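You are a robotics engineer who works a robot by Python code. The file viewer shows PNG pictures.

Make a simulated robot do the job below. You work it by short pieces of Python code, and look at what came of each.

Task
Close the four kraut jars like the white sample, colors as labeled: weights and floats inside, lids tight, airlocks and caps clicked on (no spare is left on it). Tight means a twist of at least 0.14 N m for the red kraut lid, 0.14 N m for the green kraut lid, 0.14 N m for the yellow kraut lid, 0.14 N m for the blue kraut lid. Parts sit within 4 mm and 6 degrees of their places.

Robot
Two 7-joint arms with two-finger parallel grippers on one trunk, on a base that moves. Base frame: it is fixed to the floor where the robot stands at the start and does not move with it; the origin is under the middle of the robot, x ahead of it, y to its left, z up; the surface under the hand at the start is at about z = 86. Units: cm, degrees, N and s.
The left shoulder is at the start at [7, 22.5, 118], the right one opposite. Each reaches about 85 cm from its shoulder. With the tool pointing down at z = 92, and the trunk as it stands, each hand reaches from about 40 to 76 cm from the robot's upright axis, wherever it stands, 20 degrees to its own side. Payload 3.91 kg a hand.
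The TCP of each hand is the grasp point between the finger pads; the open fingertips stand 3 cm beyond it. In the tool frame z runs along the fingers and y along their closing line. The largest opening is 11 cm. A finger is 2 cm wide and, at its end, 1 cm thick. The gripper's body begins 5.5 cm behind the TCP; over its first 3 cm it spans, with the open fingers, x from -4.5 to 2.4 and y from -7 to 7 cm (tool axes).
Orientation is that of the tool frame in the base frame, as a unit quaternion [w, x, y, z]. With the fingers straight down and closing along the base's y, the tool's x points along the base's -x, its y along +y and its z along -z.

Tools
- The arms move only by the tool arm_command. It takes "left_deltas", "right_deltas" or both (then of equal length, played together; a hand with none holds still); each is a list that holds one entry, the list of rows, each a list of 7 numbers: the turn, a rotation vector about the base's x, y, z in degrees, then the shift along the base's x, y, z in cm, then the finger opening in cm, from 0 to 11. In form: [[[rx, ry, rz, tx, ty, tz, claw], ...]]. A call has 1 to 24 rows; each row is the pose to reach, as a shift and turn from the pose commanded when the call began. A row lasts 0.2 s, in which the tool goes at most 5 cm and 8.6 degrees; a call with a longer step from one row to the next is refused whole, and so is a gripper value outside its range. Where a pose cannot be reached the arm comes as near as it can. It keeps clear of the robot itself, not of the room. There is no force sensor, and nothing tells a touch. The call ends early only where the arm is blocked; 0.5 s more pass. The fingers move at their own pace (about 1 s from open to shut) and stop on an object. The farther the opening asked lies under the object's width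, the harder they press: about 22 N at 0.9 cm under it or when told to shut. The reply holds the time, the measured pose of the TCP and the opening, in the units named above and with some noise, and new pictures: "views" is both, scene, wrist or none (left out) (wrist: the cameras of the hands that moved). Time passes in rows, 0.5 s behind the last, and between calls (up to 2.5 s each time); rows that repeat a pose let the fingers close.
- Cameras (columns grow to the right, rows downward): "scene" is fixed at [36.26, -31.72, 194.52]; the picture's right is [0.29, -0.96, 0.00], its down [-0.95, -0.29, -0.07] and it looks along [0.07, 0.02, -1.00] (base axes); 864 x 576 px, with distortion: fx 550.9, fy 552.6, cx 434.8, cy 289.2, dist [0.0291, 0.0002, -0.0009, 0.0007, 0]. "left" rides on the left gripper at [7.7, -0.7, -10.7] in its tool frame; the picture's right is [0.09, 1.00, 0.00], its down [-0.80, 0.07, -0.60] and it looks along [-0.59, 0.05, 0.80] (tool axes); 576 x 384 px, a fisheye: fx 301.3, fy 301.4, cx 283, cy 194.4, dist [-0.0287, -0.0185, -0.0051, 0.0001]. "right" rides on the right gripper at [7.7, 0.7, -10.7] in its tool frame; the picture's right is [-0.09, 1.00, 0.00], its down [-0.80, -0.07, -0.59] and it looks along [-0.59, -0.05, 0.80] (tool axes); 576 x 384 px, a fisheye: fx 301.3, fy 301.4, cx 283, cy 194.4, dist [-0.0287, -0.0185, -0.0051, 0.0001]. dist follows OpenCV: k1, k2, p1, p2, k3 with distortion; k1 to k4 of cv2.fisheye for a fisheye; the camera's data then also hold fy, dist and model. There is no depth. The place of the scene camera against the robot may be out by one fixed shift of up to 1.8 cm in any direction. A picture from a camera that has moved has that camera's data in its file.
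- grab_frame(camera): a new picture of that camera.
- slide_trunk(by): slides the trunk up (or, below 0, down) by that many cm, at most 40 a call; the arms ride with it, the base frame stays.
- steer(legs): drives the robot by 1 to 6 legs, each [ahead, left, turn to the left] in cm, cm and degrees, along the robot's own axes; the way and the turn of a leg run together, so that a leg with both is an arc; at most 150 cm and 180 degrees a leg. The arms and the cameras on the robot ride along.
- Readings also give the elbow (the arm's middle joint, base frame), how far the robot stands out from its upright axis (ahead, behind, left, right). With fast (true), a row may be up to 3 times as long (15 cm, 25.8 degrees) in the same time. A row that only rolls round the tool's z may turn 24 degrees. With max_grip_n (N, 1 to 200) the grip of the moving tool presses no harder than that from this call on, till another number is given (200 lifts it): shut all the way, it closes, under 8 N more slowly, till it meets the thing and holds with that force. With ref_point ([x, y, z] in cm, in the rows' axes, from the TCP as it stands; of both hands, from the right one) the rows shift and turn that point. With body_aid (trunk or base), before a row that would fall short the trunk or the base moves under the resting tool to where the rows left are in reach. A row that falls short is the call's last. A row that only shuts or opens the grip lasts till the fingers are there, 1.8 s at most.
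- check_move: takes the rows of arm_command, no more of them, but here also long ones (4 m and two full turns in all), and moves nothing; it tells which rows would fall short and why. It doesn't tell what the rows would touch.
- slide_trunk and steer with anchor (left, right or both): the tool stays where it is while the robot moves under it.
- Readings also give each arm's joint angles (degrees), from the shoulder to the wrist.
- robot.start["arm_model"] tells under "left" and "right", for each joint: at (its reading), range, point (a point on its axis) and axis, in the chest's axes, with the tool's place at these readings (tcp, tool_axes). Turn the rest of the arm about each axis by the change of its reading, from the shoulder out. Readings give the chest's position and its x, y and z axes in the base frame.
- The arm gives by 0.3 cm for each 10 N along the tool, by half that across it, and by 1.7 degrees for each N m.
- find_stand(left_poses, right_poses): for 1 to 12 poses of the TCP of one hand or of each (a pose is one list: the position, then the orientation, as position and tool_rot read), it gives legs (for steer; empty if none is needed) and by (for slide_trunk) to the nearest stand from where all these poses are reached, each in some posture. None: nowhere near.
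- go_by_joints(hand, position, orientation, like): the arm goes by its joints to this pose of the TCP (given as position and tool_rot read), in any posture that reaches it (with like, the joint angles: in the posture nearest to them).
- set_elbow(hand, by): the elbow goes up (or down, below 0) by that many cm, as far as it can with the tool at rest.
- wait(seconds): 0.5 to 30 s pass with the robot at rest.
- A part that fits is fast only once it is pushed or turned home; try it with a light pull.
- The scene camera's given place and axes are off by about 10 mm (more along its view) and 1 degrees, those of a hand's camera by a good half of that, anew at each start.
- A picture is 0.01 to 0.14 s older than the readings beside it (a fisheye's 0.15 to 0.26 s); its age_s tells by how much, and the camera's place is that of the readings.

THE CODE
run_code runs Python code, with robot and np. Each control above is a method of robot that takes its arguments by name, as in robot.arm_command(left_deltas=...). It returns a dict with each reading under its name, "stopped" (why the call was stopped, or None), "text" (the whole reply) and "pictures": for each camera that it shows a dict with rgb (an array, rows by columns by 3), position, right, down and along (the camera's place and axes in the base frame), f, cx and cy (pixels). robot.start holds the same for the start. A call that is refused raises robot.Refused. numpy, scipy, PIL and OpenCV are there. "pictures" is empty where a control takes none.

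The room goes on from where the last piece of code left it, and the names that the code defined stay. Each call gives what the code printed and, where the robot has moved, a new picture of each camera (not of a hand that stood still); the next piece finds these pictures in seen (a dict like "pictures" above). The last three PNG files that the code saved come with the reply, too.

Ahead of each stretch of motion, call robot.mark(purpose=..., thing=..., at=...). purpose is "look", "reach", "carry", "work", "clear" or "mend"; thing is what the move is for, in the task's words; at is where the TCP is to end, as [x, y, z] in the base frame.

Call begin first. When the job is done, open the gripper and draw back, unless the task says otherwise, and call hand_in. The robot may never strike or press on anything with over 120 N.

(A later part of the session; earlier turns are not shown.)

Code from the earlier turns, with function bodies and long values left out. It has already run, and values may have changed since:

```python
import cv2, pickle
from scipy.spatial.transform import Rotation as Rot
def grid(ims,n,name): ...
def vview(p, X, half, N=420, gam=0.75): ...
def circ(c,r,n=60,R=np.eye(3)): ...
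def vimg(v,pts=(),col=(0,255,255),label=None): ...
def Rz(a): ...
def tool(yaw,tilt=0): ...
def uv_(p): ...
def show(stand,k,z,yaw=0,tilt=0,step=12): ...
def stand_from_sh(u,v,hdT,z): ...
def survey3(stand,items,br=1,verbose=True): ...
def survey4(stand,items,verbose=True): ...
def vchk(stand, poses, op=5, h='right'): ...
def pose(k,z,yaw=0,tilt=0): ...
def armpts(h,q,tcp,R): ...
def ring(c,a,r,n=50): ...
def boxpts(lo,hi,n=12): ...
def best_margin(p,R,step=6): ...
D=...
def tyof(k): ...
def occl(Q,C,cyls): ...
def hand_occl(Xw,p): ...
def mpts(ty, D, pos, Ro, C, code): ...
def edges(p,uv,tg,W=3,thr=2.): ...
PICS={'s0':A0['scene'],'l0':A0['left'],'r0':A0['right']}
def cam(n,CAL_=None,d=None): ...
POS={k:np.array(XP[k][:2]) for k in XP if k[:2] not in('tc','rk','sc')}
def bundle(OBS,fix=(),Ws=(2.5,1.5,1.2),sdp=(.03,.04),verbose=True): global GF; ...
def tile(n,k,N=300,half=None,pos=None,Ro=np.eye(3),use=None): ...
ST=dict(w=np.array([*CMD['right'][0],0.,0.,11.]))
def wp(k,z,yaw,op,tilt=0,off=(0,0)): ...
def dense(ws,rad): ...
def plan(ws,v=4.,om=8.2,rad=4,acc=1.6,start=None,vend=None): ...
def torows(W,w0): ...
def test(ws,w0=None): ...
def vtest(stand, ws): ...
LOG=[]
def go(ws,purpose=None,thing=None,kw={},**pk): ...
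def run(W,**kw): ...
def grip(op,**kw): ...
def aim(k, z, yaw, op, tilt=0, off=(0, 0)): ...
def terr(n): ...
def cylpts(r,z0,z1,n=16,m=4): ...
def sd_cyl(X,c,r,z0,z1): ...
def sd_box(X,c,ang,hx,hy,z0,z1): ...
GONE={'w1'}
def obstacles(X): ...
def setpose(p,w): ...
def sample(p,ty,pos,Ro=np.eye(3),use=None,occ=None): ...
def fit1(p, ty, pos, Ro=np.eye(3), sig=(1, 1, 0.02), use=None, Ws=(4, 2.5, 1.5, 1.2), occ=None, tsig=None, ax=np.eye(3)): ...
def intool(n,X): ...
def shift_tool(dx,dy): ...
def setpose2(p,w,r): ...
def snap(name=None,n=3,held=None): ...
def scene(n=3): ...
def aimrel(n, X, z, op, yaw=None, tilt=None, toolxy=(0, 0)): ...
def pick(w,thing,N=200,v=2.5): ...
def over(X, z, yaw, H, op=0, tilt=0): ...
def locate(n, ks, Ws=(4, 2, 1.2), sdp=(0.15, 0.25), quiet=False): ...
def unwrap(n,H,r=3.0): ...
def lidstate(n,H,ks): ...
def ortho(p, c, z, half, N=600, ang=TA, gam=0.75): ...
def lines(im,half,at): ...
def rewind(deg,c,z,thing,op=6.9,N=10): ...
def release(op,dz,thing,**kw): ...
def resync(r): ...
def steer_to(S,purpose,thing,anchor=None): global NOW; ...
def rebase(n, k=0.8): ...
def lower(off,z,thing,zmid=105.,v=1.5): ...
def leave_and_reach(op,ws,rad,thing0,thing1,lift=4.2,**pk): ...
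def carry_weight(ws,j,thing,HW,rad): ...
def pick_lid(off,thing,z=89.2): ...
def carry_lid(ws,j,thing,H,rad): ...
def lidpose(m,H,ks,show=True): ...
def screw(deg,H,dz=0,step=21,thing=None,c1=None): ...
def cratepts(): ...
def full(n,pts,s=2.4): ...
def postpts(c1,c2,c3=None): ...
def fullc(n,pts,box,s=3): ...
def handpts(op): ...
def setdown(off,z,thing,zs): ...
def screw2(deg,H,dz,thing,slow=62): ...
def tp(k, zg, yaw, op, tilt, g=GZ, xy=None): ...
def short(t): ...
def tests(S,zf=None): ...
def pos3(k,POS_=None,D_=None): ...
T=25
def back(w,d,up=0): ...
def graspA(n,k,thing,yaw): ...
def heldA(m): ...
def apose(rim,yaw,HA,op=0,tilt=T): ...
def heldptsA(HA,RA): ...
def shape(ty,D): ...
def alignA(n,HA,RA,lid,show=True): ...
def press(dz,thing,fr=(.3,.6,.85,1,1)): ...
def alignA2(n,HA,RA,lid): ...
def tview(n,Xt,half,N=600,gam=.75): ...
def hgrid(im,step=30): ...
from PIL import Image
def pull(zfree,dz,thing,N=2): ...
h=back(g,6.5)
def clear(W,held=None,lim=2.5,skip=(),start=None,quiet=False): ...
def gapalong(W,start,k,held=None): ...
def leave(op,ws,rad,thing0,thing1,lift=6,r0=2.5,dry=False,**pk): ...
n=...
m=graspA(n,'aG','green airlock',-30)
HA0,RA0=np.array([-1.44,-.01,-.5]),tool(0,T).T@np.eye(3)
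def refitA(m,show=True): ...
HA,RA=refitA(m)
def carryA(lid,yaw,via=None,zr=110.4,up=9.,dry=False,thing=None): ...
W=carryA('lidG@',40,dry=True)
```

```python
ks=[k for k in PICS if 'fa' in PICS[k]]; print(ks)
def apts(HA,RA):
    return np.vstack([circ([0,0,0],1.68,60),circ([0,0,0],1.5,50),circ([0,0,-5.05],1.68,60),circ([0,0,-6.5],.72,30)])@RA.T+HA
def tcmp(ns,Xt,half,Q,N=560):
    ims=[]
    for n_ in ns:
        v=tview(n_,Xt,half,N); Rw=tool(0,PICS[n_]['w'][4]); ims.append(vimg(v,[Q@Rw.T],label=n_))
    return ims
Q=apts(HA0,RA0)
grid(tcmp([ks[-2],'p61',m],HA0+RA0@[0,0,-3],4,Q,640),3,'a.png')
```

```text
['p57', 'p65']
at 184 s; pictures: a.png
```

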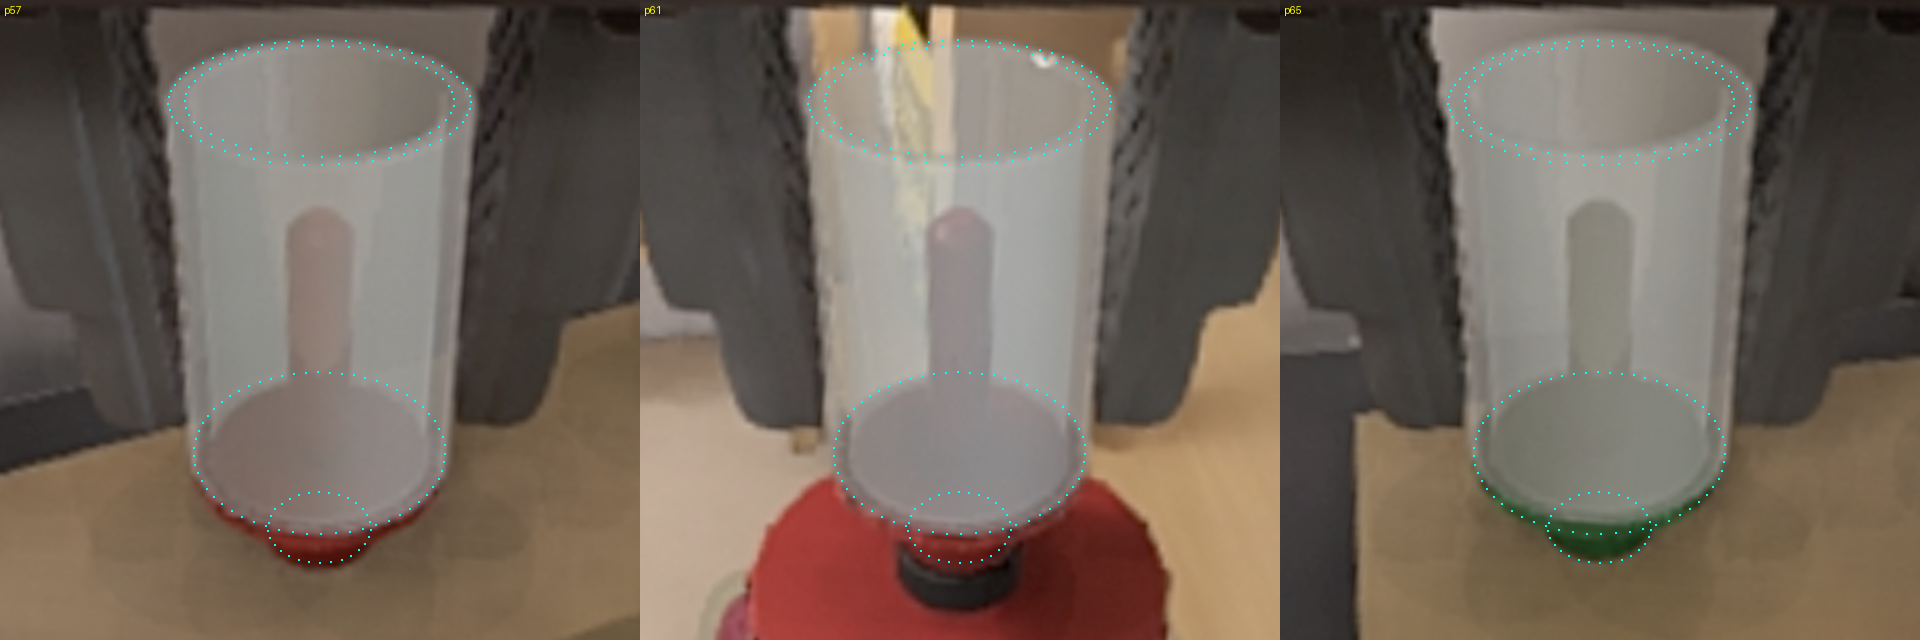

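```python
def regA(m,ref='p57',Href=HA0):
    # picture-to-picture shift of the held airlock (tool view), split by the known rack height
    Xt=Href+RA0@[0,0,-3]; A=[cv2.GaussianBlur(cv2.cvtColor(tview(k,Xt,4,400)['rgb'],cv2.COLOR_RGB2GRAY).astype(np.float32),(0,0),1.5) for k in(ref,m)]
    G=[np.hypot(cv2.Sobel(a,cv2.CV_32F,1,0),cv2.Sobel(a,cv2.CV_32F,0,1)) for a in A]; out=[]
    for (y0,y1) in((85,160),(290,360)):
        tpl=np.sqrt(G[0][y0:y1,160:240]); r=cv2.matchTemplate(np.sqrt(G[1][y0-20:y1+20,150:250]),tpl,cv2.TM_CCOEFF_NORMED); i,j=np.unravel_index(r.argmax(),r.shape); out.append([(j-10)*.02,(i-20)*.02,r.max()])
    print('shift right, down (cm) top / bottom',np.round(out,2).tolist(),'tcp z',[ (cam(k)['tool'][0][2].round(2),PICS[k]['r']['right_position'][2]) for k in(ref,m)])
    return np.array(out)
o=regA(m)
v=tview(m,HA0+RA0@[0,0,-3],4,400); print(v['down'],v['right'],tool(0,T))
```

```text
shift right, down (cm) top / bottom [[0.0, -0.1, 0.85], [0.0, -0.12, 0.92]] tcp z [(np.float64(93.15), 93.04), (np.float64(93.18), 93.06)]
[-0.56  0.01 -0.83] [-0.01 -1.    0.  ] [[-0.91  0.    0.42]
 [ 0.    1.    0.  ]
 [-0.42  0.   -0.91]]
at 184 s; pictures: none, as the robot has not moved
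```

```python
RA=RA0.copy(); HA=HA0+RA0@[.13,0,.045]; print(HA)
W=carryA('lidG@',40,up=10.5,thing='green airlock')
n=snap(); d,fa,fl=alignA(n,HA,RA,'lidG@'); regA(n)
```

```text
[-1.58 -0.01 -0.49]
rows 19 clearances {'finger-rack': (2.1, 0.0), 'finger-aB': (2.4, 0.0), 'held-table': (0.1, 0.0), 'held-rack': (-1.8, 0.0), 'held-jG': (0.6, 19.0)}
every row is in reach
jG [39.2, 39.2, 39.2, 39.2, 37.4, 33.6, 29.8, 26.0, 22.3, 18.7, 15.3, 12.1, 9.1, 6.8, 4.8, 4.3, 3.6, 2.1, 1.1, 0.6]
t=188.0 rows 19 tcp [48.97, -13.69, 109.82] d [0.09 0.03 0.53] op 3.23 q [10.7, 110.0, -10.0, 122.7, -58.8, 3.1, 124.1] elb uv [ 43. -32.] 137.55 chest z 127.53 [50.0, -310.0] {}
p66 errs cam,tcp,rotcam,rottcp [ 0.08 -0.11  0.6   0.09  0.03  0.53 -0.34 -0.52  0.08 -0.18 -0.65  0.16]
rim in tool [-1.59 -0.06 -0.49] was [-1.58 -0.01 -0.49] tilt chg [-0.08 -0.04] lid [ 49.81 -12.89  99.34] 179 0.36
hole - tip (tool yaw axes x,y, up): [ 0.05  0.23 -1.85]  with grasp pose: [ 0.04  0.16 -1.84] world axis [-0.51  0.28]
shift right, down (cm) top / bottom [[-0.08, 0.34, 0.27], [-0.1, 0.4, -0.01]] tcp z [(np.float64(93.15), 93.04), (np.float64(109.74), 109.82)]
at 188 s; pictures: scene, right, a.png
```

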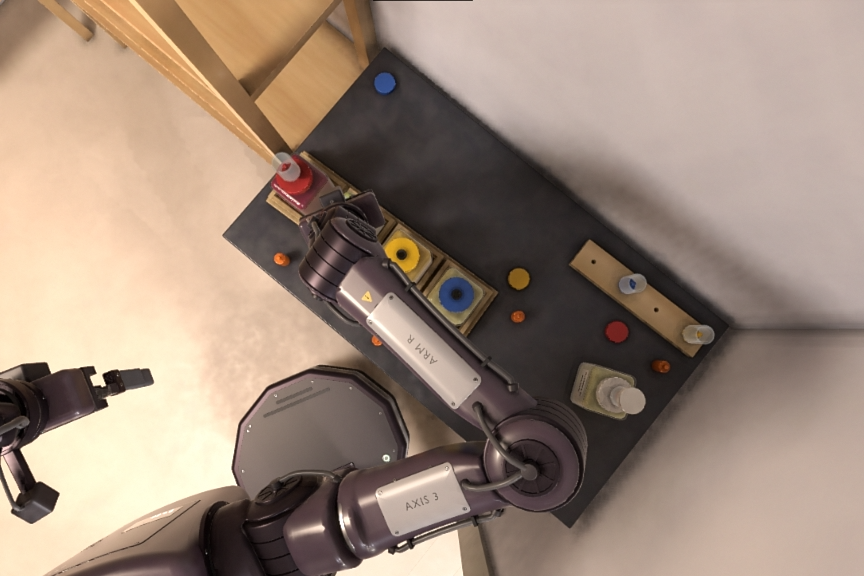

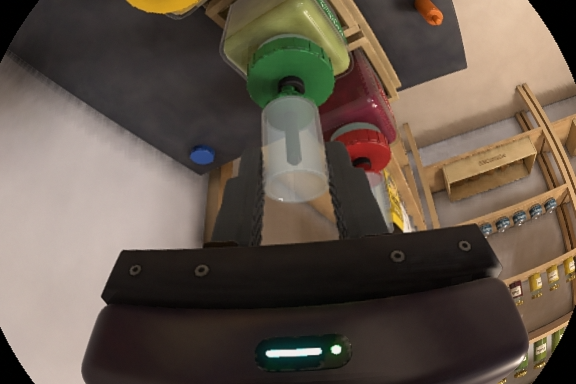

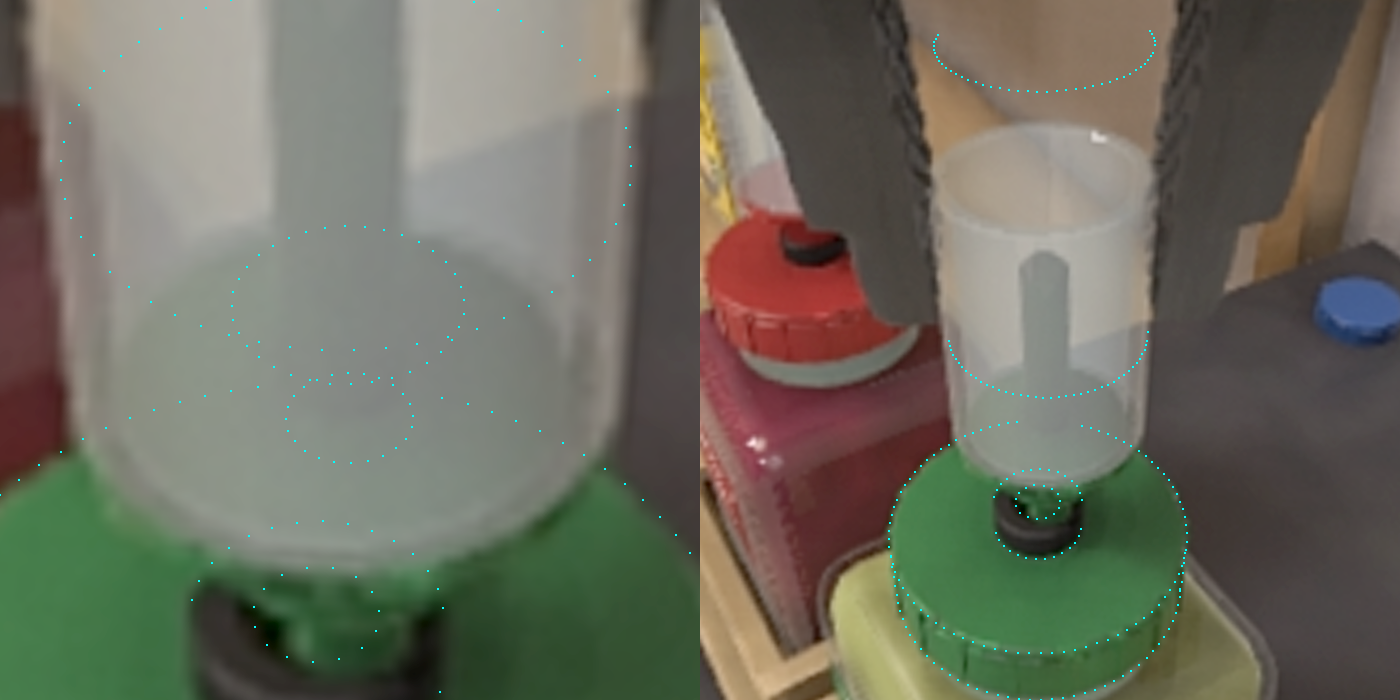

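```python
p=cam(n); t,R=p['tool']
res=[]
for dz in(-1.8,-2.1,-2.4,-2.7):
  for dx in (-.2,0,.2):
    f=fit1(p,'a',t+R@(HA+RA@[dx,0,dz]),R@RA,sig=(.3,.3,.3),Ws=(3,2,1.2),tsig=2.)
    res.append((f['med'],f)); print(dz,dx,np.round(RA0.T@(intool(n,f['pos'])-HA),2),np.round((Rz(40).T@f['R'][:,2])[:2]*57.3,1),f['n'],round(f['med'],3))
f=min(res,key=lambda x:x[0])[1]
cy=[(1.75,-5.4,0),(.8,-6.5,-5.4),(.48,-7.8,-6.5)]
fl=fit1(p,'lid',pos3('lidG@'),sig=(.5,.5,.08),occ=[(f['pos'],f['R'],cy)],Ws=(4,2,1.2)); hole=fl['pos']+[0,0,D['hg']]
tip=f['pos']+f['R']@[0,0,-7.5]; print('hole',hole,'tip',tip,'rim',f['pos'],Rz(40).T@(hole-tip))
Qa=np.vstack([circ([0,0,0],1.68,60),circ([0,0,-5.05],1.68,60),circ([0,0,-6.5],.72,30),circ([0,0,-7.5],.41,20)])@f['R'].T+f['pos']
grid([vimg(vview(p,hole+[0,0,.6],1.8,640)),vimg(vview(p,hole+[0,0,.6],1.8,640),[Qa,fl['X']]),vimg(vview(p,hole+[0,0,3.5],5,640),[Qa,fl['X']])],3,'a.png')
s=scene(); Image.fromarray(PICS[s]['rgb'][220:420,540:760]).resize((1100,1000),Image.BICUBIC).save('b.png')
print(LOG[-1][1]['text'])
```

```text
-1.8 -0.2 [-0.02  0.01 -2.  ] [0.7 0.8] 160 0.497
-1.8 0 [-0.18 -0.03 -1.85] [0.2 0.4] 159 0.425
-1.8 0.2 [-0.16  0.07 -1.57] [1.4 1.7] 156 0.389
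-2.1 -0.2 [-0.39  0.01 -1.86] [-0.1  0.9] 160 0.195
-2.1 0 [-0.16  0.02 -1.99] [-1.3  1.2] 157 0.392
-2.1 0.2 [-0.06 -0.04 -2.02] [-0.2 -0.2] 158 0.402
-2.4 -0.2 [-0.45  0.02 -2.11] [-1.8  1.1] 163 0.38
-2.4 0 [-0.31 -0.01 -2.02] [-0.8  0.6] 160 0.314
-2.4 0.2 [-0.15  0.01 -2.09] [-2.7  0.2] 157 0.411
-2.7 -0.2 [-0.39  0.03 -2.55] [-1.   1.2] 167 0.397
-2.7 0 [ 0.09  0.02 -2.7 ] [-0.5  0. ] 159 0.364
-2.7 0.2 [ 0.16  0.06 -2.63] [-1.5  0.7] 157 0.323
hole [ 49.81 -12.89 101.53] tip [ 49.68 -13.29 101.49] rim [ 49.59 -13.22 108.99] [0.36 0.22 0.04]
clock: 188.0
left_position: [16.02, 3.09, 129.24]
left_tool_rot: [-0.002, -0.342, 0.94, 0.0]
left_opening: 11.02
left_joint angles: [167.4, 5.6, -112.4, 106.4, -41.4, 69.0, -152.5]
left_elbow: [-14.57, 15.6, 156.74]
right_position: [48.97, -13.69, 109.82]
right_tool_rot: [0.208, -0.336, 0.916, 0.071]
right_opening: 3.23
right_joint angles: [10.7, 110.0, -10.0, 122.7, -58.8, 3.1, 124.1]
right_elbow: [27.25, -46.06, 137.55]
right joints allow a turn about the tool's z of: [50.0, -310.0]
trunk travel left (down, up): [-77.0, 17.0]
robot x, y, heading: [-10.52, -11.38, 39.9]
stands out: [46.7, 26.5, 30.4, 58.5]
chest position: [-10.71, -11.62, 127.53]
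chest axes: [[0.7676, 0.6409, -0.0002], [-0.6409, 0.7676, 0.0005], [0.0005, -0.0002, 1.0]]
at 188 s; pictures: a.png, b.png
```

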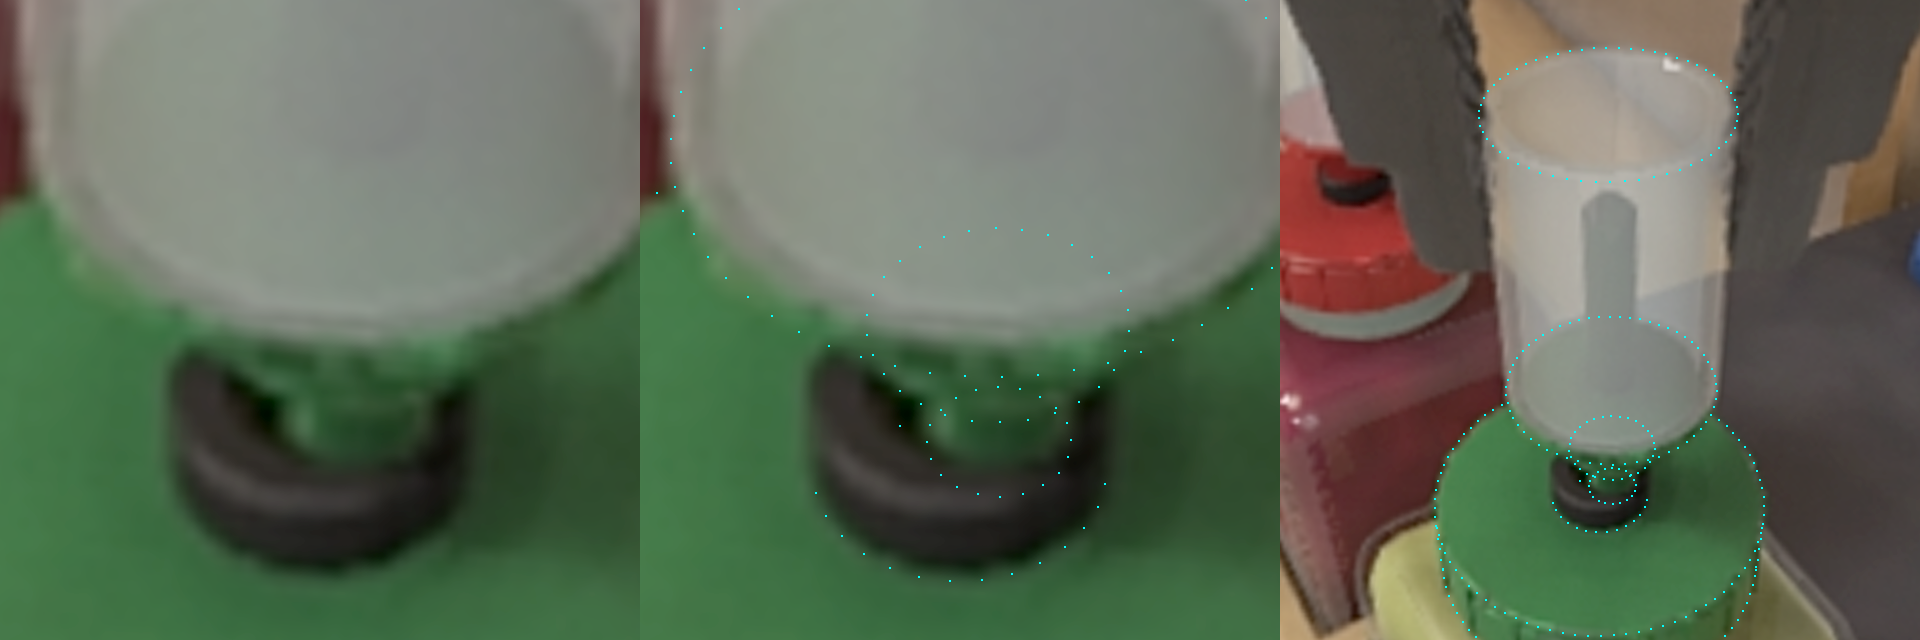

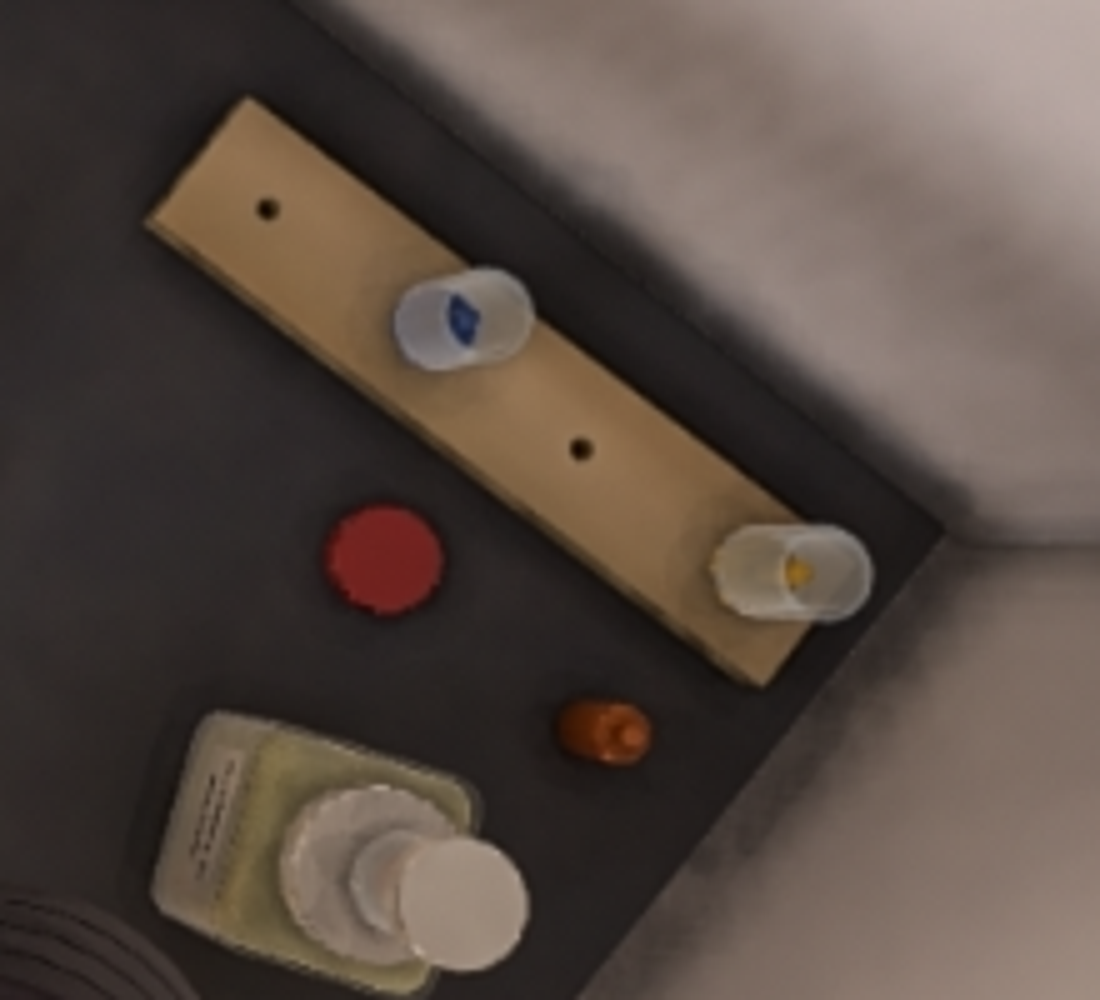

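```python
w=ST['w'].copy(); a=w.copy(); a[2]=110.0; b=a.copy(); b[2]=110.45; b[:2]+=(Rz(40)@[.2,.2,0])[:2]
robot.mark(purpose='mend',thing='green airlock',at=[round(float(x),1) for x in b[:3]])
run([a,b,b])
HA=intool(n,f['pos']); RA=R.T@f['R']
n=snap(); p=cam(n); t,R=p['tool']
def bestA(n,HA,RA,sig=(.3,.3,.3),tsig=1.5,verbose=True):
    p=cam(n); t,R=p['tool']; res=[]; Ry=Rz(ST['w'][3])
    for dz in(-.2,0,.2):
      for dx in (-.2,0,.2):
        f=fit1(p,'a',t+R@HA+Ry@[dx,0,dz],R@RA,sig=sig,Ws=(3,2,1.2),tsig=tsig); res.append(f)
    res.sort(key=lambda f:f['med'])
    if verbose:
        for f in res[:4]: print(np.round(intool(n,f['pos']),2),np.round((Ry.T@f['R'][:,2])[:2]*57.3,1),f['n'],round(f['med'],3))
    return res[0]
def showA(n,f,lid):
    p=cam(n); cy=[(1.75,-5.4,0),(.8,-6.5,-5.4),(.48,-7.8,-6.5)]
    fl=fit1(p,'lid',pos3(lid),sig=(.5,.5,.08),occ=[(f['pos'],f['R'],cy)],Ws=(4,2,1.2)); hole=fl['pos']+[0,0,D['hg']]
    tip=f['pos']+f['R']@[0,0,-7.5]; d=Rz(ST['w'][3]).T@(hole-tip); print('hole',hole,'rim',f['pos'],'hole-tip (fwd,left,up)',d)
    Qa=np.vstack([circ([0,0,0],1.68,60),circ([0,0,-5.05],1.68,60),circ([0,0,-6.5],.72,30),circ([0,0,-7.5],.41,20)])@f['R'].T+f['pos']
    grid([vimg(vview(p,hole+[0,0,.6],1.8,640)),vimg(vview(p,hole+[0,0,.6],1.8,640),[Qa,fl['X']]),vimg(vview(p,hole+[0,0,3.5],5,640),[Qa,fl['X']])],3,'a.png'); return d
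f=bestA(n,HA,RA); d=showA(n,f,'lidG@')
```

```text
t=188.8 rows 3 tcp [48.95, -13.35, 110.38] d [ 0.04  0.08 -0.07] op 3.23 q [9.7, 110.2, -7.7, 122.5, -59.9, 4.4, 124.8] elb uv [ 43. -32.] 137.71 chest z 127.52 [50.0, -310.0] {}
p68 errs cam,tcp,rotcam,rottcp [-0.03  0.01 -0.04  0.04  0.08 -0.07 -0.24  0.06  0.1  -0.21  0.08  0.22]
[-0.43  0.01  1.02] [0.1 0.6] 160 0.213
[-0.44  0.01  1.03] [0.2 0.6] 158 0.227
[-0.31 -0.01  0.94] [-1.6  0.3] 163 0.267
[-0.32  0.01  1.22] [-0.7  0.8] 163 0.288
hole [ 49.83 -12.68 101.69] rim [ 49.53 -12.86 109.66] hole-tip (fwd,left,up) [ 0.36  0.03 -0.47]
at 189 s; pictures: scene, right, a.png
```

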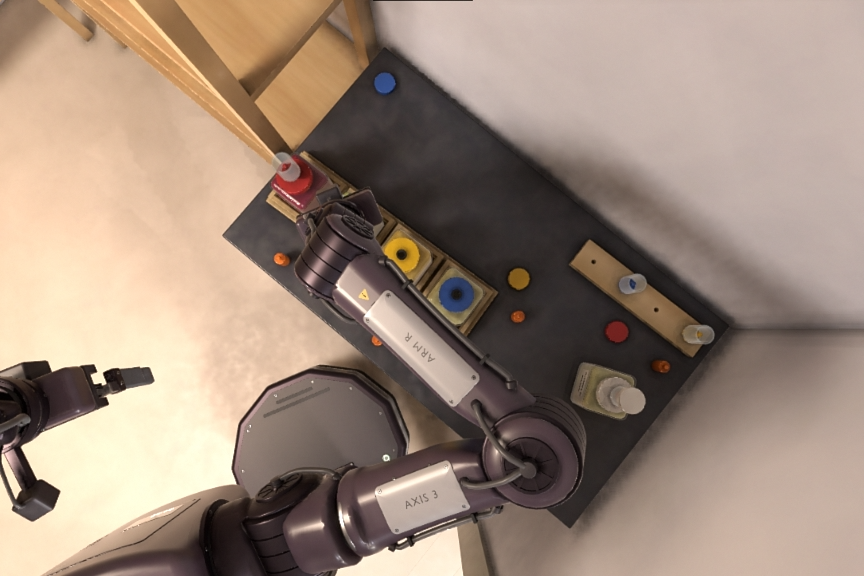

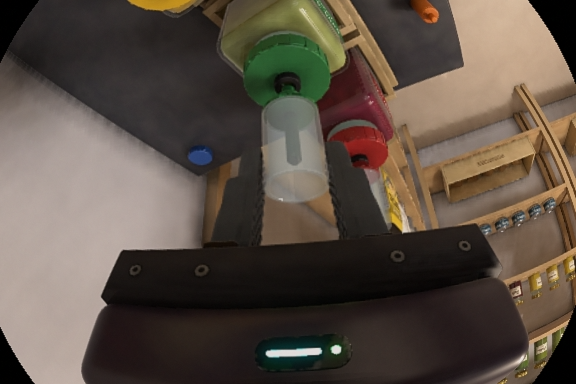

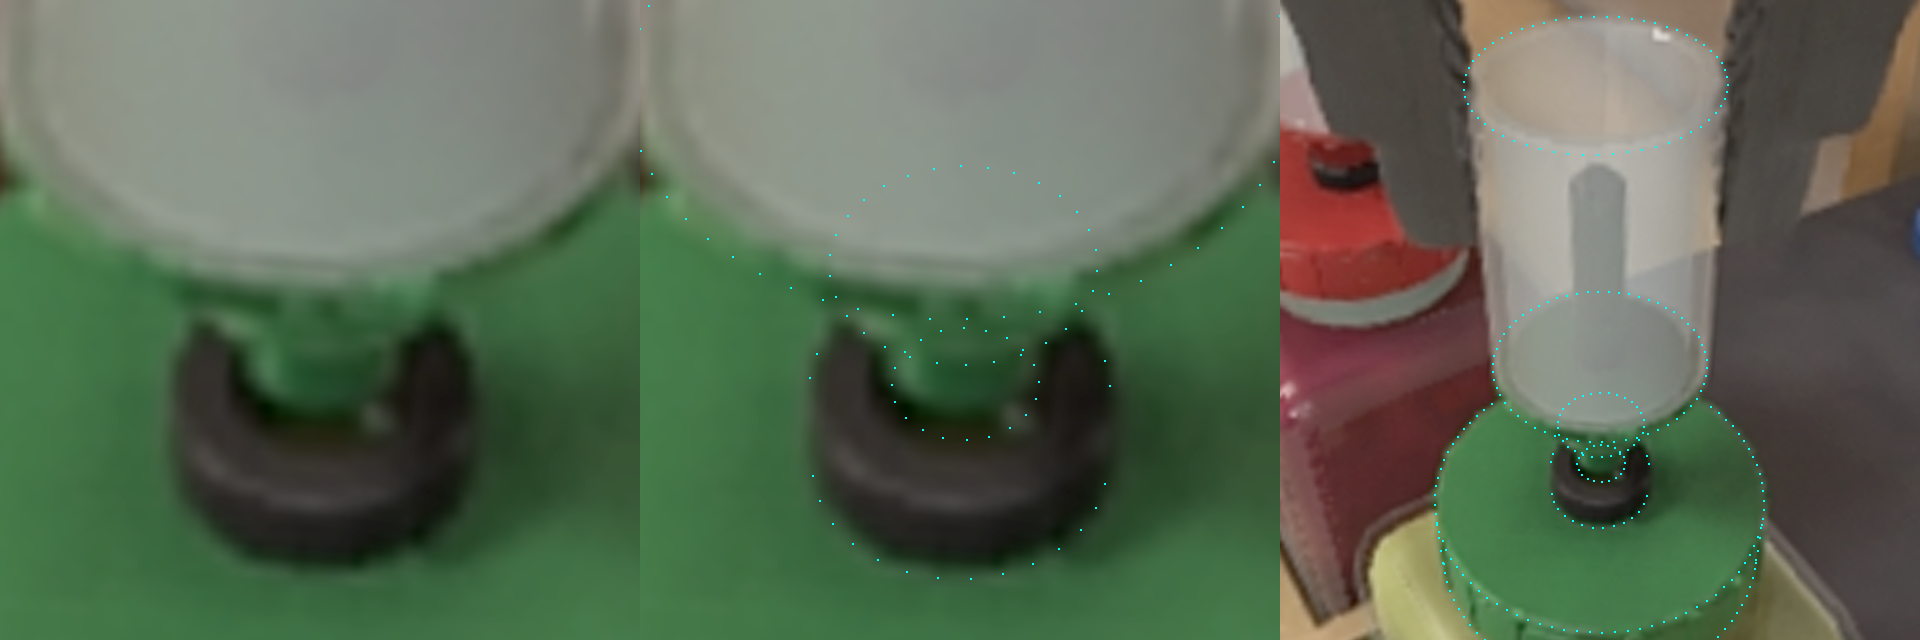

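```python
for k in('p66','p68'):
    PICS[k]['d']=np.zeros(6); p=cam(k); t,R=p['tool']; PICS[k]['occ']=[(t+R@HA,R@RA,[(1.75,-5.4,0),(.8,-6.5,-5.4),(.48,-7.8,-6.5)])]
    for kk in('capB','f4','lidR@','lidY@'):
        try:
            ff=fit1(cam(k),tyof(kk),pos3(kk),sig=(.5,.5,.01),Ws=(4,2,1.2)); print(k,kk,np.round(ff['pos']-pos3(kk),2),ff['n'],round(ff['med'],2))
        except Exception as e: print(k,kk,'err')
    ff=fit1(cam(k),'lid',pos3('lidG@'),sig=(.5,.5,.01),Ws=(4,2,1.2)); print(k,'lidG',np.round(ff['pos']-pos3('lidG@'),2),ff['n'],round(ff['med'],2))
    ff=fit1(cam(k),'lid',pos3('lidG@'),sig=(.5,.5,.5),Ws=(4,2,1.2),tsig=2); print(k,'lidG free',np.round(ff['pos']-pos3('lidG@'),2),np.round(ff['x'][3:],2),ff['sd'],ff['n'],round(ff['med'],2))
ims=[]
for k,lid in(('p58','lidR@'),('p59','lidR@'),('p60','lidR@'),('p61','lidR@'),('p66','lidG@'),('p68','lidG@')):
    p=cam(k); t,R=p['tool']; H_,R_=(HA0,RA0) if lid=='lidR@' else (HA,RA)
    fl=fit1(p,'lid',pos3(lid),sig=(.5,.5,.01),occ=[(t+R@H_,R@R_,[(1.75,-5.4,0),(.8,-6.5,-5.4),(.48,-7.8,-6.5)])],Ws=(4,2,1.2)); hole=fl['pos']+[0,0,D['hg']]
    tip=t+R@(H_+R_@[0,0,-7.5]); print(k,PICS[k]['w'],Rz(PICS[k]['w'][3]).T@(hole-tip))
    ims.append(vimg(vview(p,hole+[0,0,.6],1.8,560),[np.vstack([circ(tip,.41,24),circ(hole,.45,12)])],label=k))
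grid(ims,3,'a.png')
```

```text
p66 capB [-0.27 -0.06 -0.  ] 48 0.24
p66 f4 [-0.   -0.07 -0.  ] 41 0.2
p66 lidR@ [-0.08 -0.18 -0.  ] 79 0.39
p66 lidY@ [-0.06 -0.   -0.  ] 19 0.16
p66 lidG [-0.04 -0.07 -0.  ] 134 0.36
p66 lidG free [ 0.01 -0.04 -0.09] [-0.06 -0.35] [0.04 0.03 0.05 0.57 0.58] 134 0.3
p68 capB [0.27 0.21 0.  ] 46 0.17
p68 f4 [-0.    0.28  0.  ] 39 0.17
p68 lidR@ [0.07 0.31 0.  ] 77 0.27
p68 lidY@ [ 0.06  0.1  -0.  ] 16 0.11
p68 lidG [0.04 0.2  0.  ] 135 0.33
p68 lidG free [-0.01  0.12  0.21] [ 0.25 -0.74] [0.03 0.03 0.05 0.6  0.57] 135 0.21
p58 [ 53.    -3.01 109.34  60.    25.     0.  ] [ 0.08  0.12 -1.3 ]
Traceback (most recent call last):
  File "code112", line 11, in <module>
    p=cam(k); t,R=p['tool']; H_,R_=(HA0,RA0) if lid=='lidR@' else (HA,RA)
  File "code24", line 64, in cam
    p=PICS[n]; h=p['cam']; q=corr(p,(CAL_ or CAL)[h]+(p['d'] if d is None else d))
      ~~~~^^^
KeyError: 'p59'
at 189 s; pictures: none, as the robot has not moved
```

```python
ims=[]
for k,lid in(('p58','lidR@'),('p60','lidR@'),('p61','lidR@'),('p66','lidG@'),('p68','lidG@')):
    p=cam(k); t,R=p['tool']; H_,R_=(HA0,RA0) if lid=='lidR@' else (HA,RA)
    fl=fit1(p,'lid',pos3(lid),sig=(.5,.5,.1),occ=[(t+R@H_,R@R_,[(1.75,-5.4,0),(.8,-6.5,-5.4),(.48,-7.8,-6.5)])],Ws=(4,2,1.2)); hole=fl['pos']+[0,0,D['hg']]
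    tip=t+R@(H_+R_@[0,0,-7.5]); print(k,PICS[k]['w'],PICS[k]['r']['right_position'],Rz(PICS[k]['w'][3]).T@(hole-tip),fl['pos'])
    ims.append(vimg(vview(p,hole+[0,0,.6],1.8,560),[np.vstack([circ(tip,.41,24),circ(hole,.45,12)])],label=k))
grid(ims,3,'a.png')
```

```text
p58 [ 53.    -3.01 109.34  60.    25.     0.  ] [53.23, -2.97, 109.29] [ 0.07  0.12 -1.3 ] [53.62 -1.92 99.4 ]
p60 [ 52.94  -2.85 108.39  60.    25.     0.  ] [53.05, -2.82, 108.36] [ 0.02  0.04 -0.48] [53.56 -1.83 99.29]
p61 [ 52.94  -2.8  106.99  60.    25.     0.  ] [53.27, -2.68, 107.04] [-0.11  0.01  0.89] [53.6  -1.87 99.29]
p66 [ 48.88 -13.72 109.29  40.    25.     0.  ] [48.97, -13.69, 109.82] [0.36 0.22 0.03] [ 49.81 -12.89  99.34]
p68 [ 48.91 -13.43 110.45  40.    25.     0.  ] [48.95, -13.35, 110.38] [ 0.34  0.02 -0.42] [ 49.82 -12.7   99.54]
at 189 s; pictures: a.png
```

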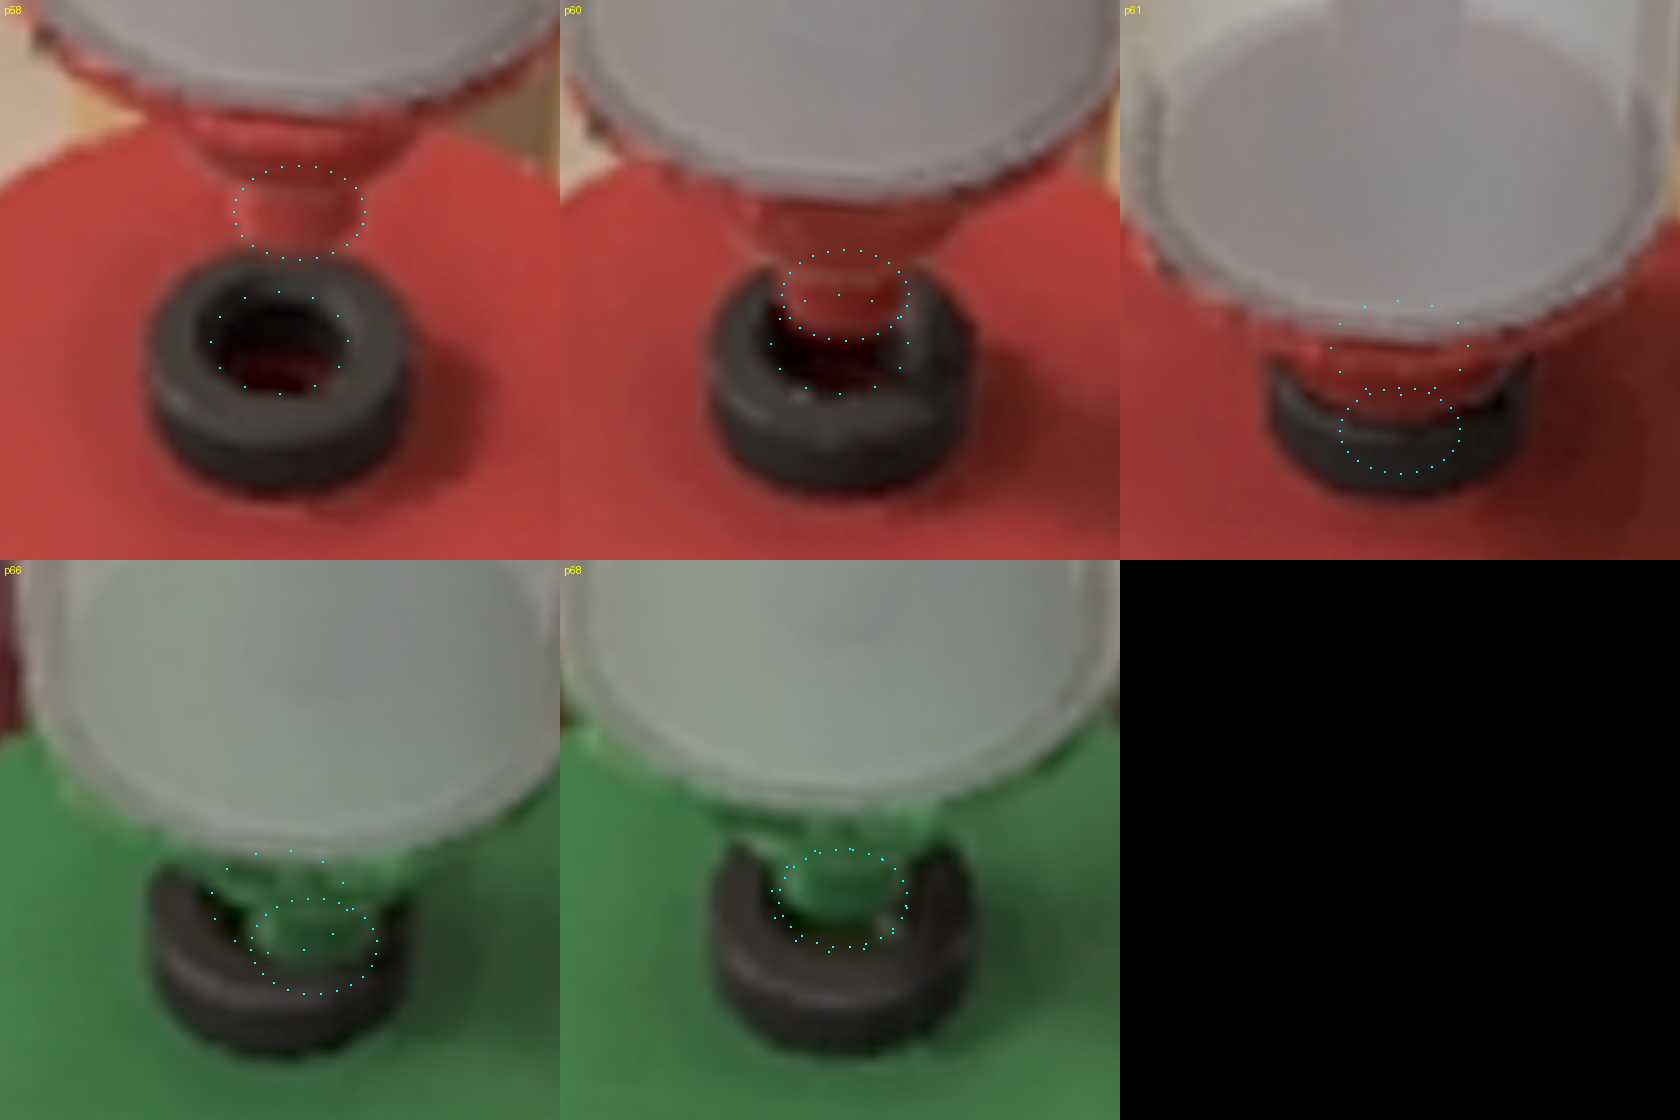

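```python
def down(fw,lf,z,thing,zs=(),purpose='carry'):
    w=ST['w'].copy(); a=w.copy(); a[:2]+=(Rz(w[3])@[fw,lf,0])[:2]; W=[]
    for q in list(zs)+[z]: b=a.copy(); b[2]=q; W.append(b)
    robot.mark(purpose=purpose,thing=thing,at=[round(float(x),1) for x in W[-1][:3]]); return run(W)
def lookA(lid,half=1.8):
    k=snap(); p=cam(k); t,R=p['tool']
    fl=fit1(p,'lid',pos3(lid),sig=(.5,.5,.15),occ=[(t+R@HA,R@RA,[(1.75,-5.4,0),(.8,-6.5,-5.4),(.48,-7.8,-6.5)])],Ws=(4,2,1.2)); hole=fl['pos']+[0,0,D['hg']]
    tip=t+R@(HA+RA@[0,0,-7.5]); d=Rz(PICS[k]['w'][3]).T@(hole-tip); print(k,'hole-tip fwd,left,up',d,'lid',fl['pos'])
    Qa=(apts(HA,RA))@R.T+t
    grid([vimg(vview(p,hole+[0,0,.6],half,640)),vimg(vview(p,hole+[0,0,.6],half,640),[np.vstack([circ(tip,.41,24),circ(hole,.45,12)])],label=k),vimg(vview(p,hole+[0,0,3.3],5,640),[Qa])],3,'a.png'); return k,d
# turn the model about its rim so that its tip lies where the picture shows it
RA=Rot.from_rotvec(RA0@[0,-1.3,0],degrees=True).as_matrix()@RA; HA=HA+RA0@[.05,0,.03]
print(RA0.T@RA[:,2]*57.3)
down(.2,0,110.17,'green airlock',zs=[110.35]); n,d=lookA('lidG@')
```

```text
[-1.19  0.4  57.29]
t=189.5 rows 2 tcp [49.11, -13.24, 110.11] d [ 0.05  0.07 -0.06] op 3.23 q [8.5, 109.9, -7.0, 122.1, -59.7, 3.9, 124.5] elb uv [ 43. -32.] 137.51 chest z 127.53 [50.0, -310.0] {}
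p69 errs cam,tcp,rotcam,rottcp [ 0.03 -0.07  0.06  0.05  0.07 -0.06 -0.32  0.11  0.03 -0.19  0.11  0.08]
p69 hole-tip fwd,left,up [-0.15 -0.04 -0.3 ] lid [ 49.82 -12.84  99.46]
at 189 s; pictures: scene, right, a.png
```

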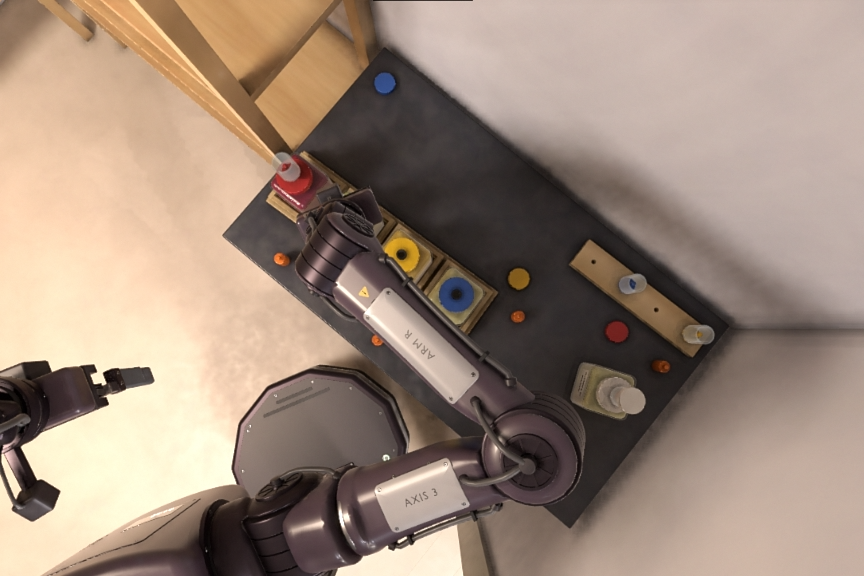

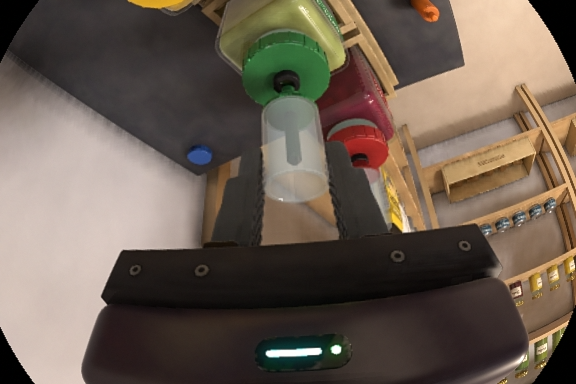

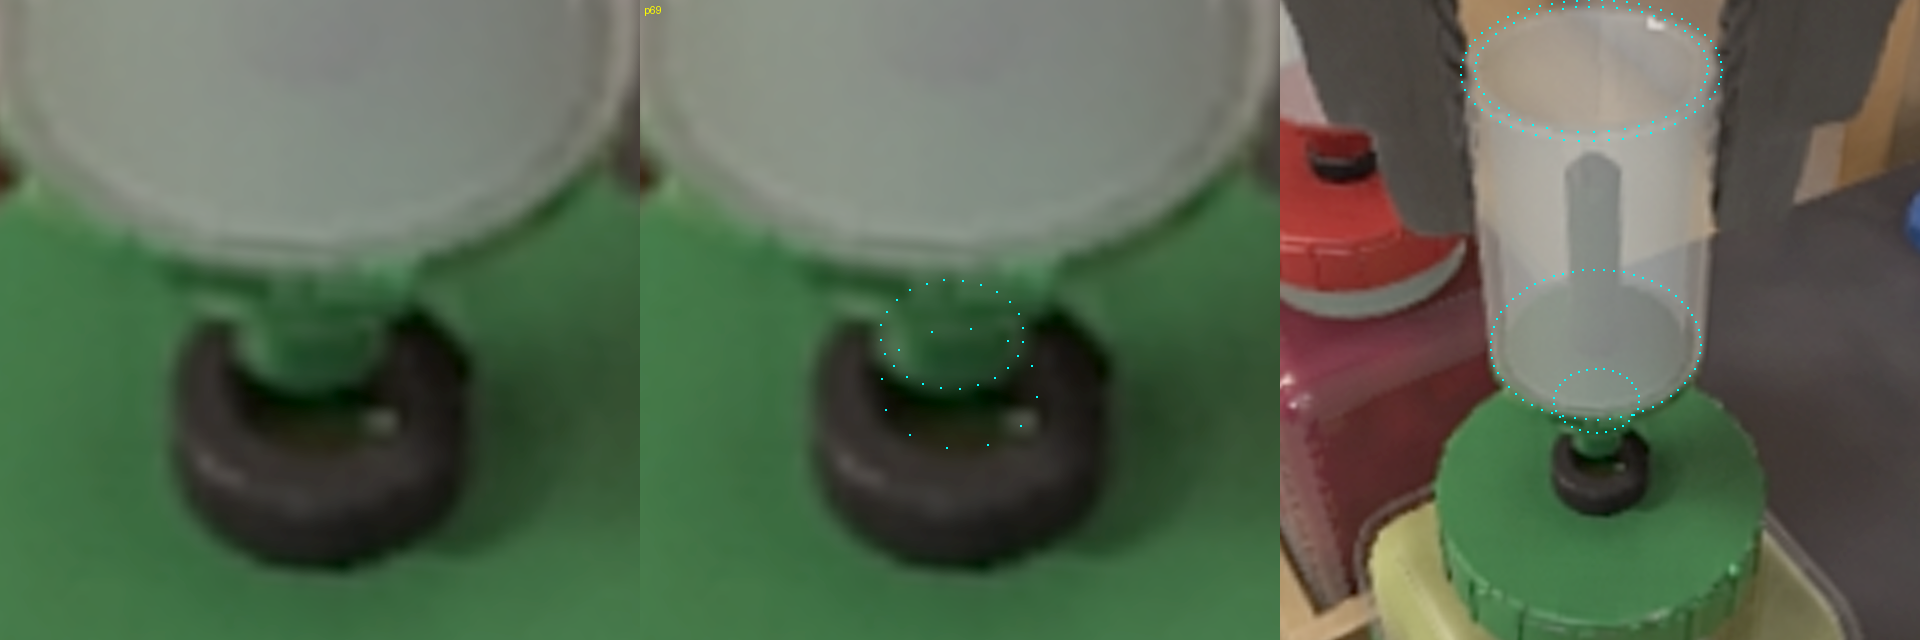

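```python
down(-.11,-.04,109.3,'green airlock',zs=[110.1,109.85,109.5]); n,d=lookA('lidG@')
```

```text
t=190.6 rows 4 tcp [49.14, -13.39, 109.2] d [ 0.14  0.02 -0.1 ] op 3.23 q [7.9, 109.1, -7.9, 122.0, -58.9, 2.7, 124.0] elb uv [ 43. -32.] 137.04 chest z 127.53 [50.0, -310.0] {}
p70 errs cam,tcp,rotcam,rottcp [ 0.08 -0.   -0.03  0.14  0.02 -0.1  -0.23  0.18  0.14 -0.18  0.09  0.12]
p70 hole-tip fwd,left,up [-0.16 -0.    0.62] lid [ 49.78 -12.9   99.45]
at 191 s; pictures: scene, right, a.png
```

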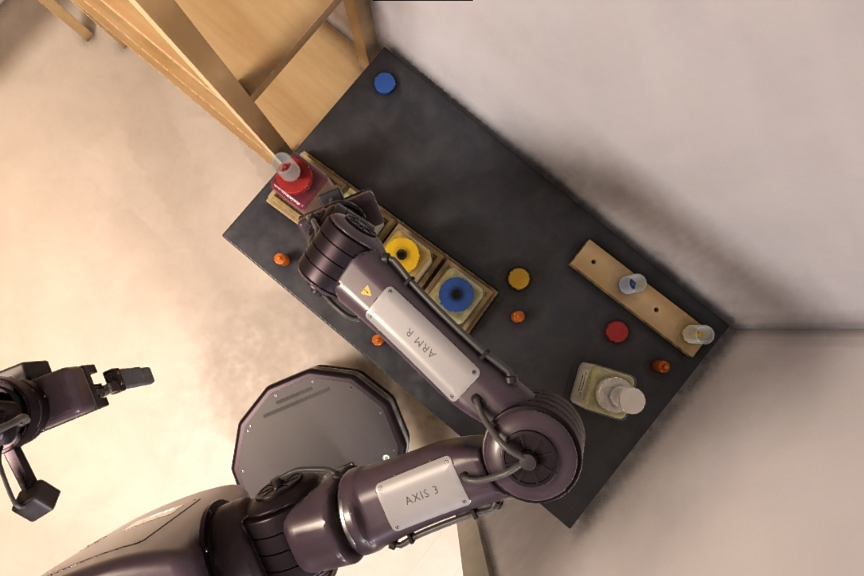

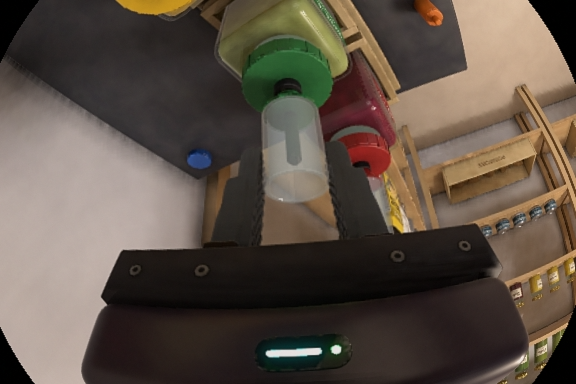

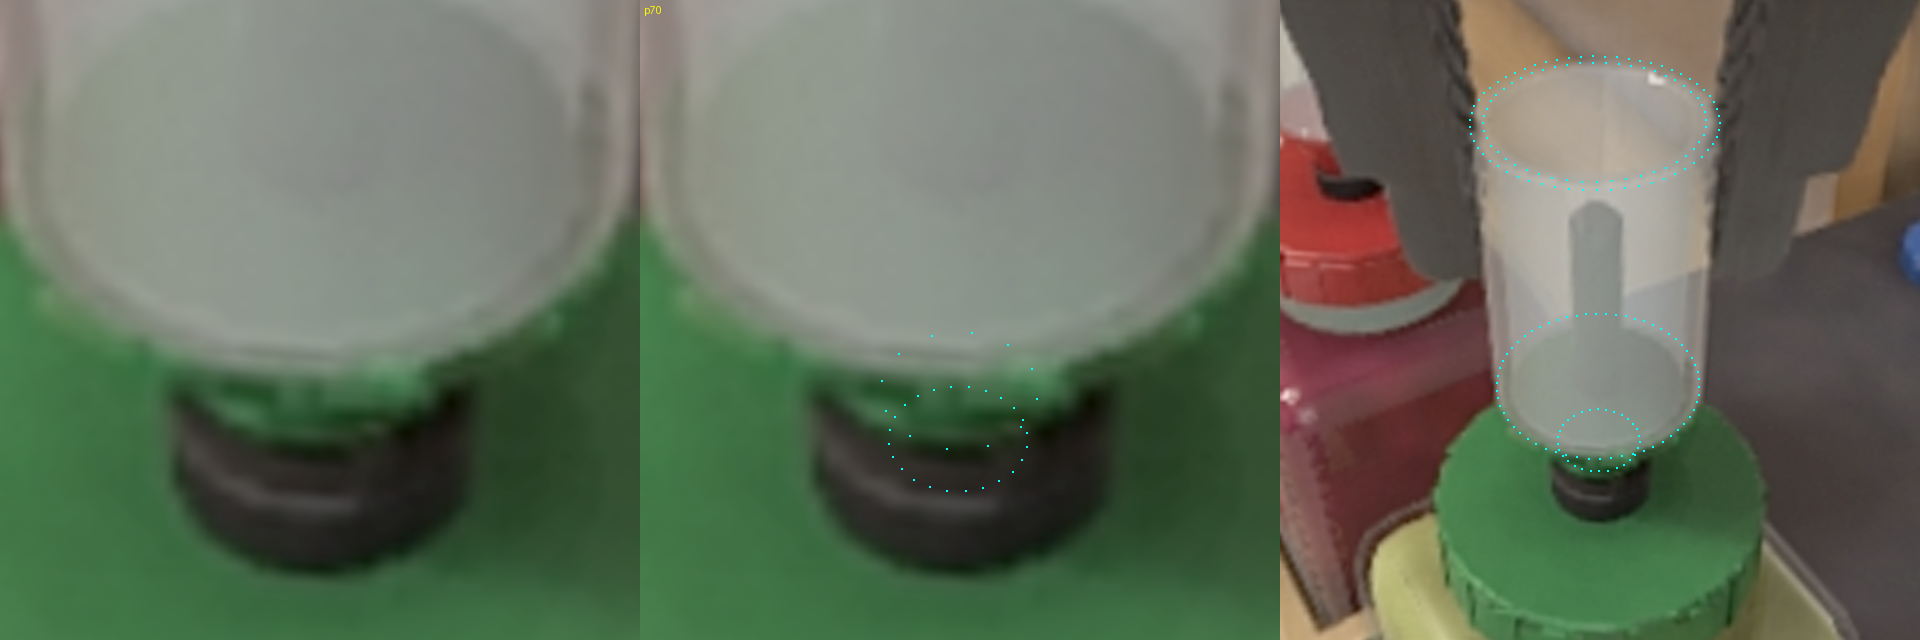

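```python
down(-.05,0,108.1,'green airlock',zs=[109.0,108.7,108.4,108.2,108.1],purpose='work'); n,d=lookA('lidG@')
```

```text
t=191.8 rows 6 tcp [49.14, -13.45, 108.88] d [ 0.18 -0.01  0.78] op 3.23 q [8.3, 108.6, -8.9, 122.2, -58.4, 1.5, 123.8] elb uv [ 43. -32.] 136.92 chest z 127.68 [50.0, -310.0] {}
p71 errs cam,tcp,rotcam,rottcp [ 0.07  0.03  0.9   0.18 -0.01  0.78 -0.03 -0.4  -0.05 -0.01 -0.32 -0.02]
p71 hole-tip fwd,left,up [-0.15  0.04  0.99] lid [ 49.79 -12.87  99.36]
at 192 s; pictures: scene, right, a.png
```

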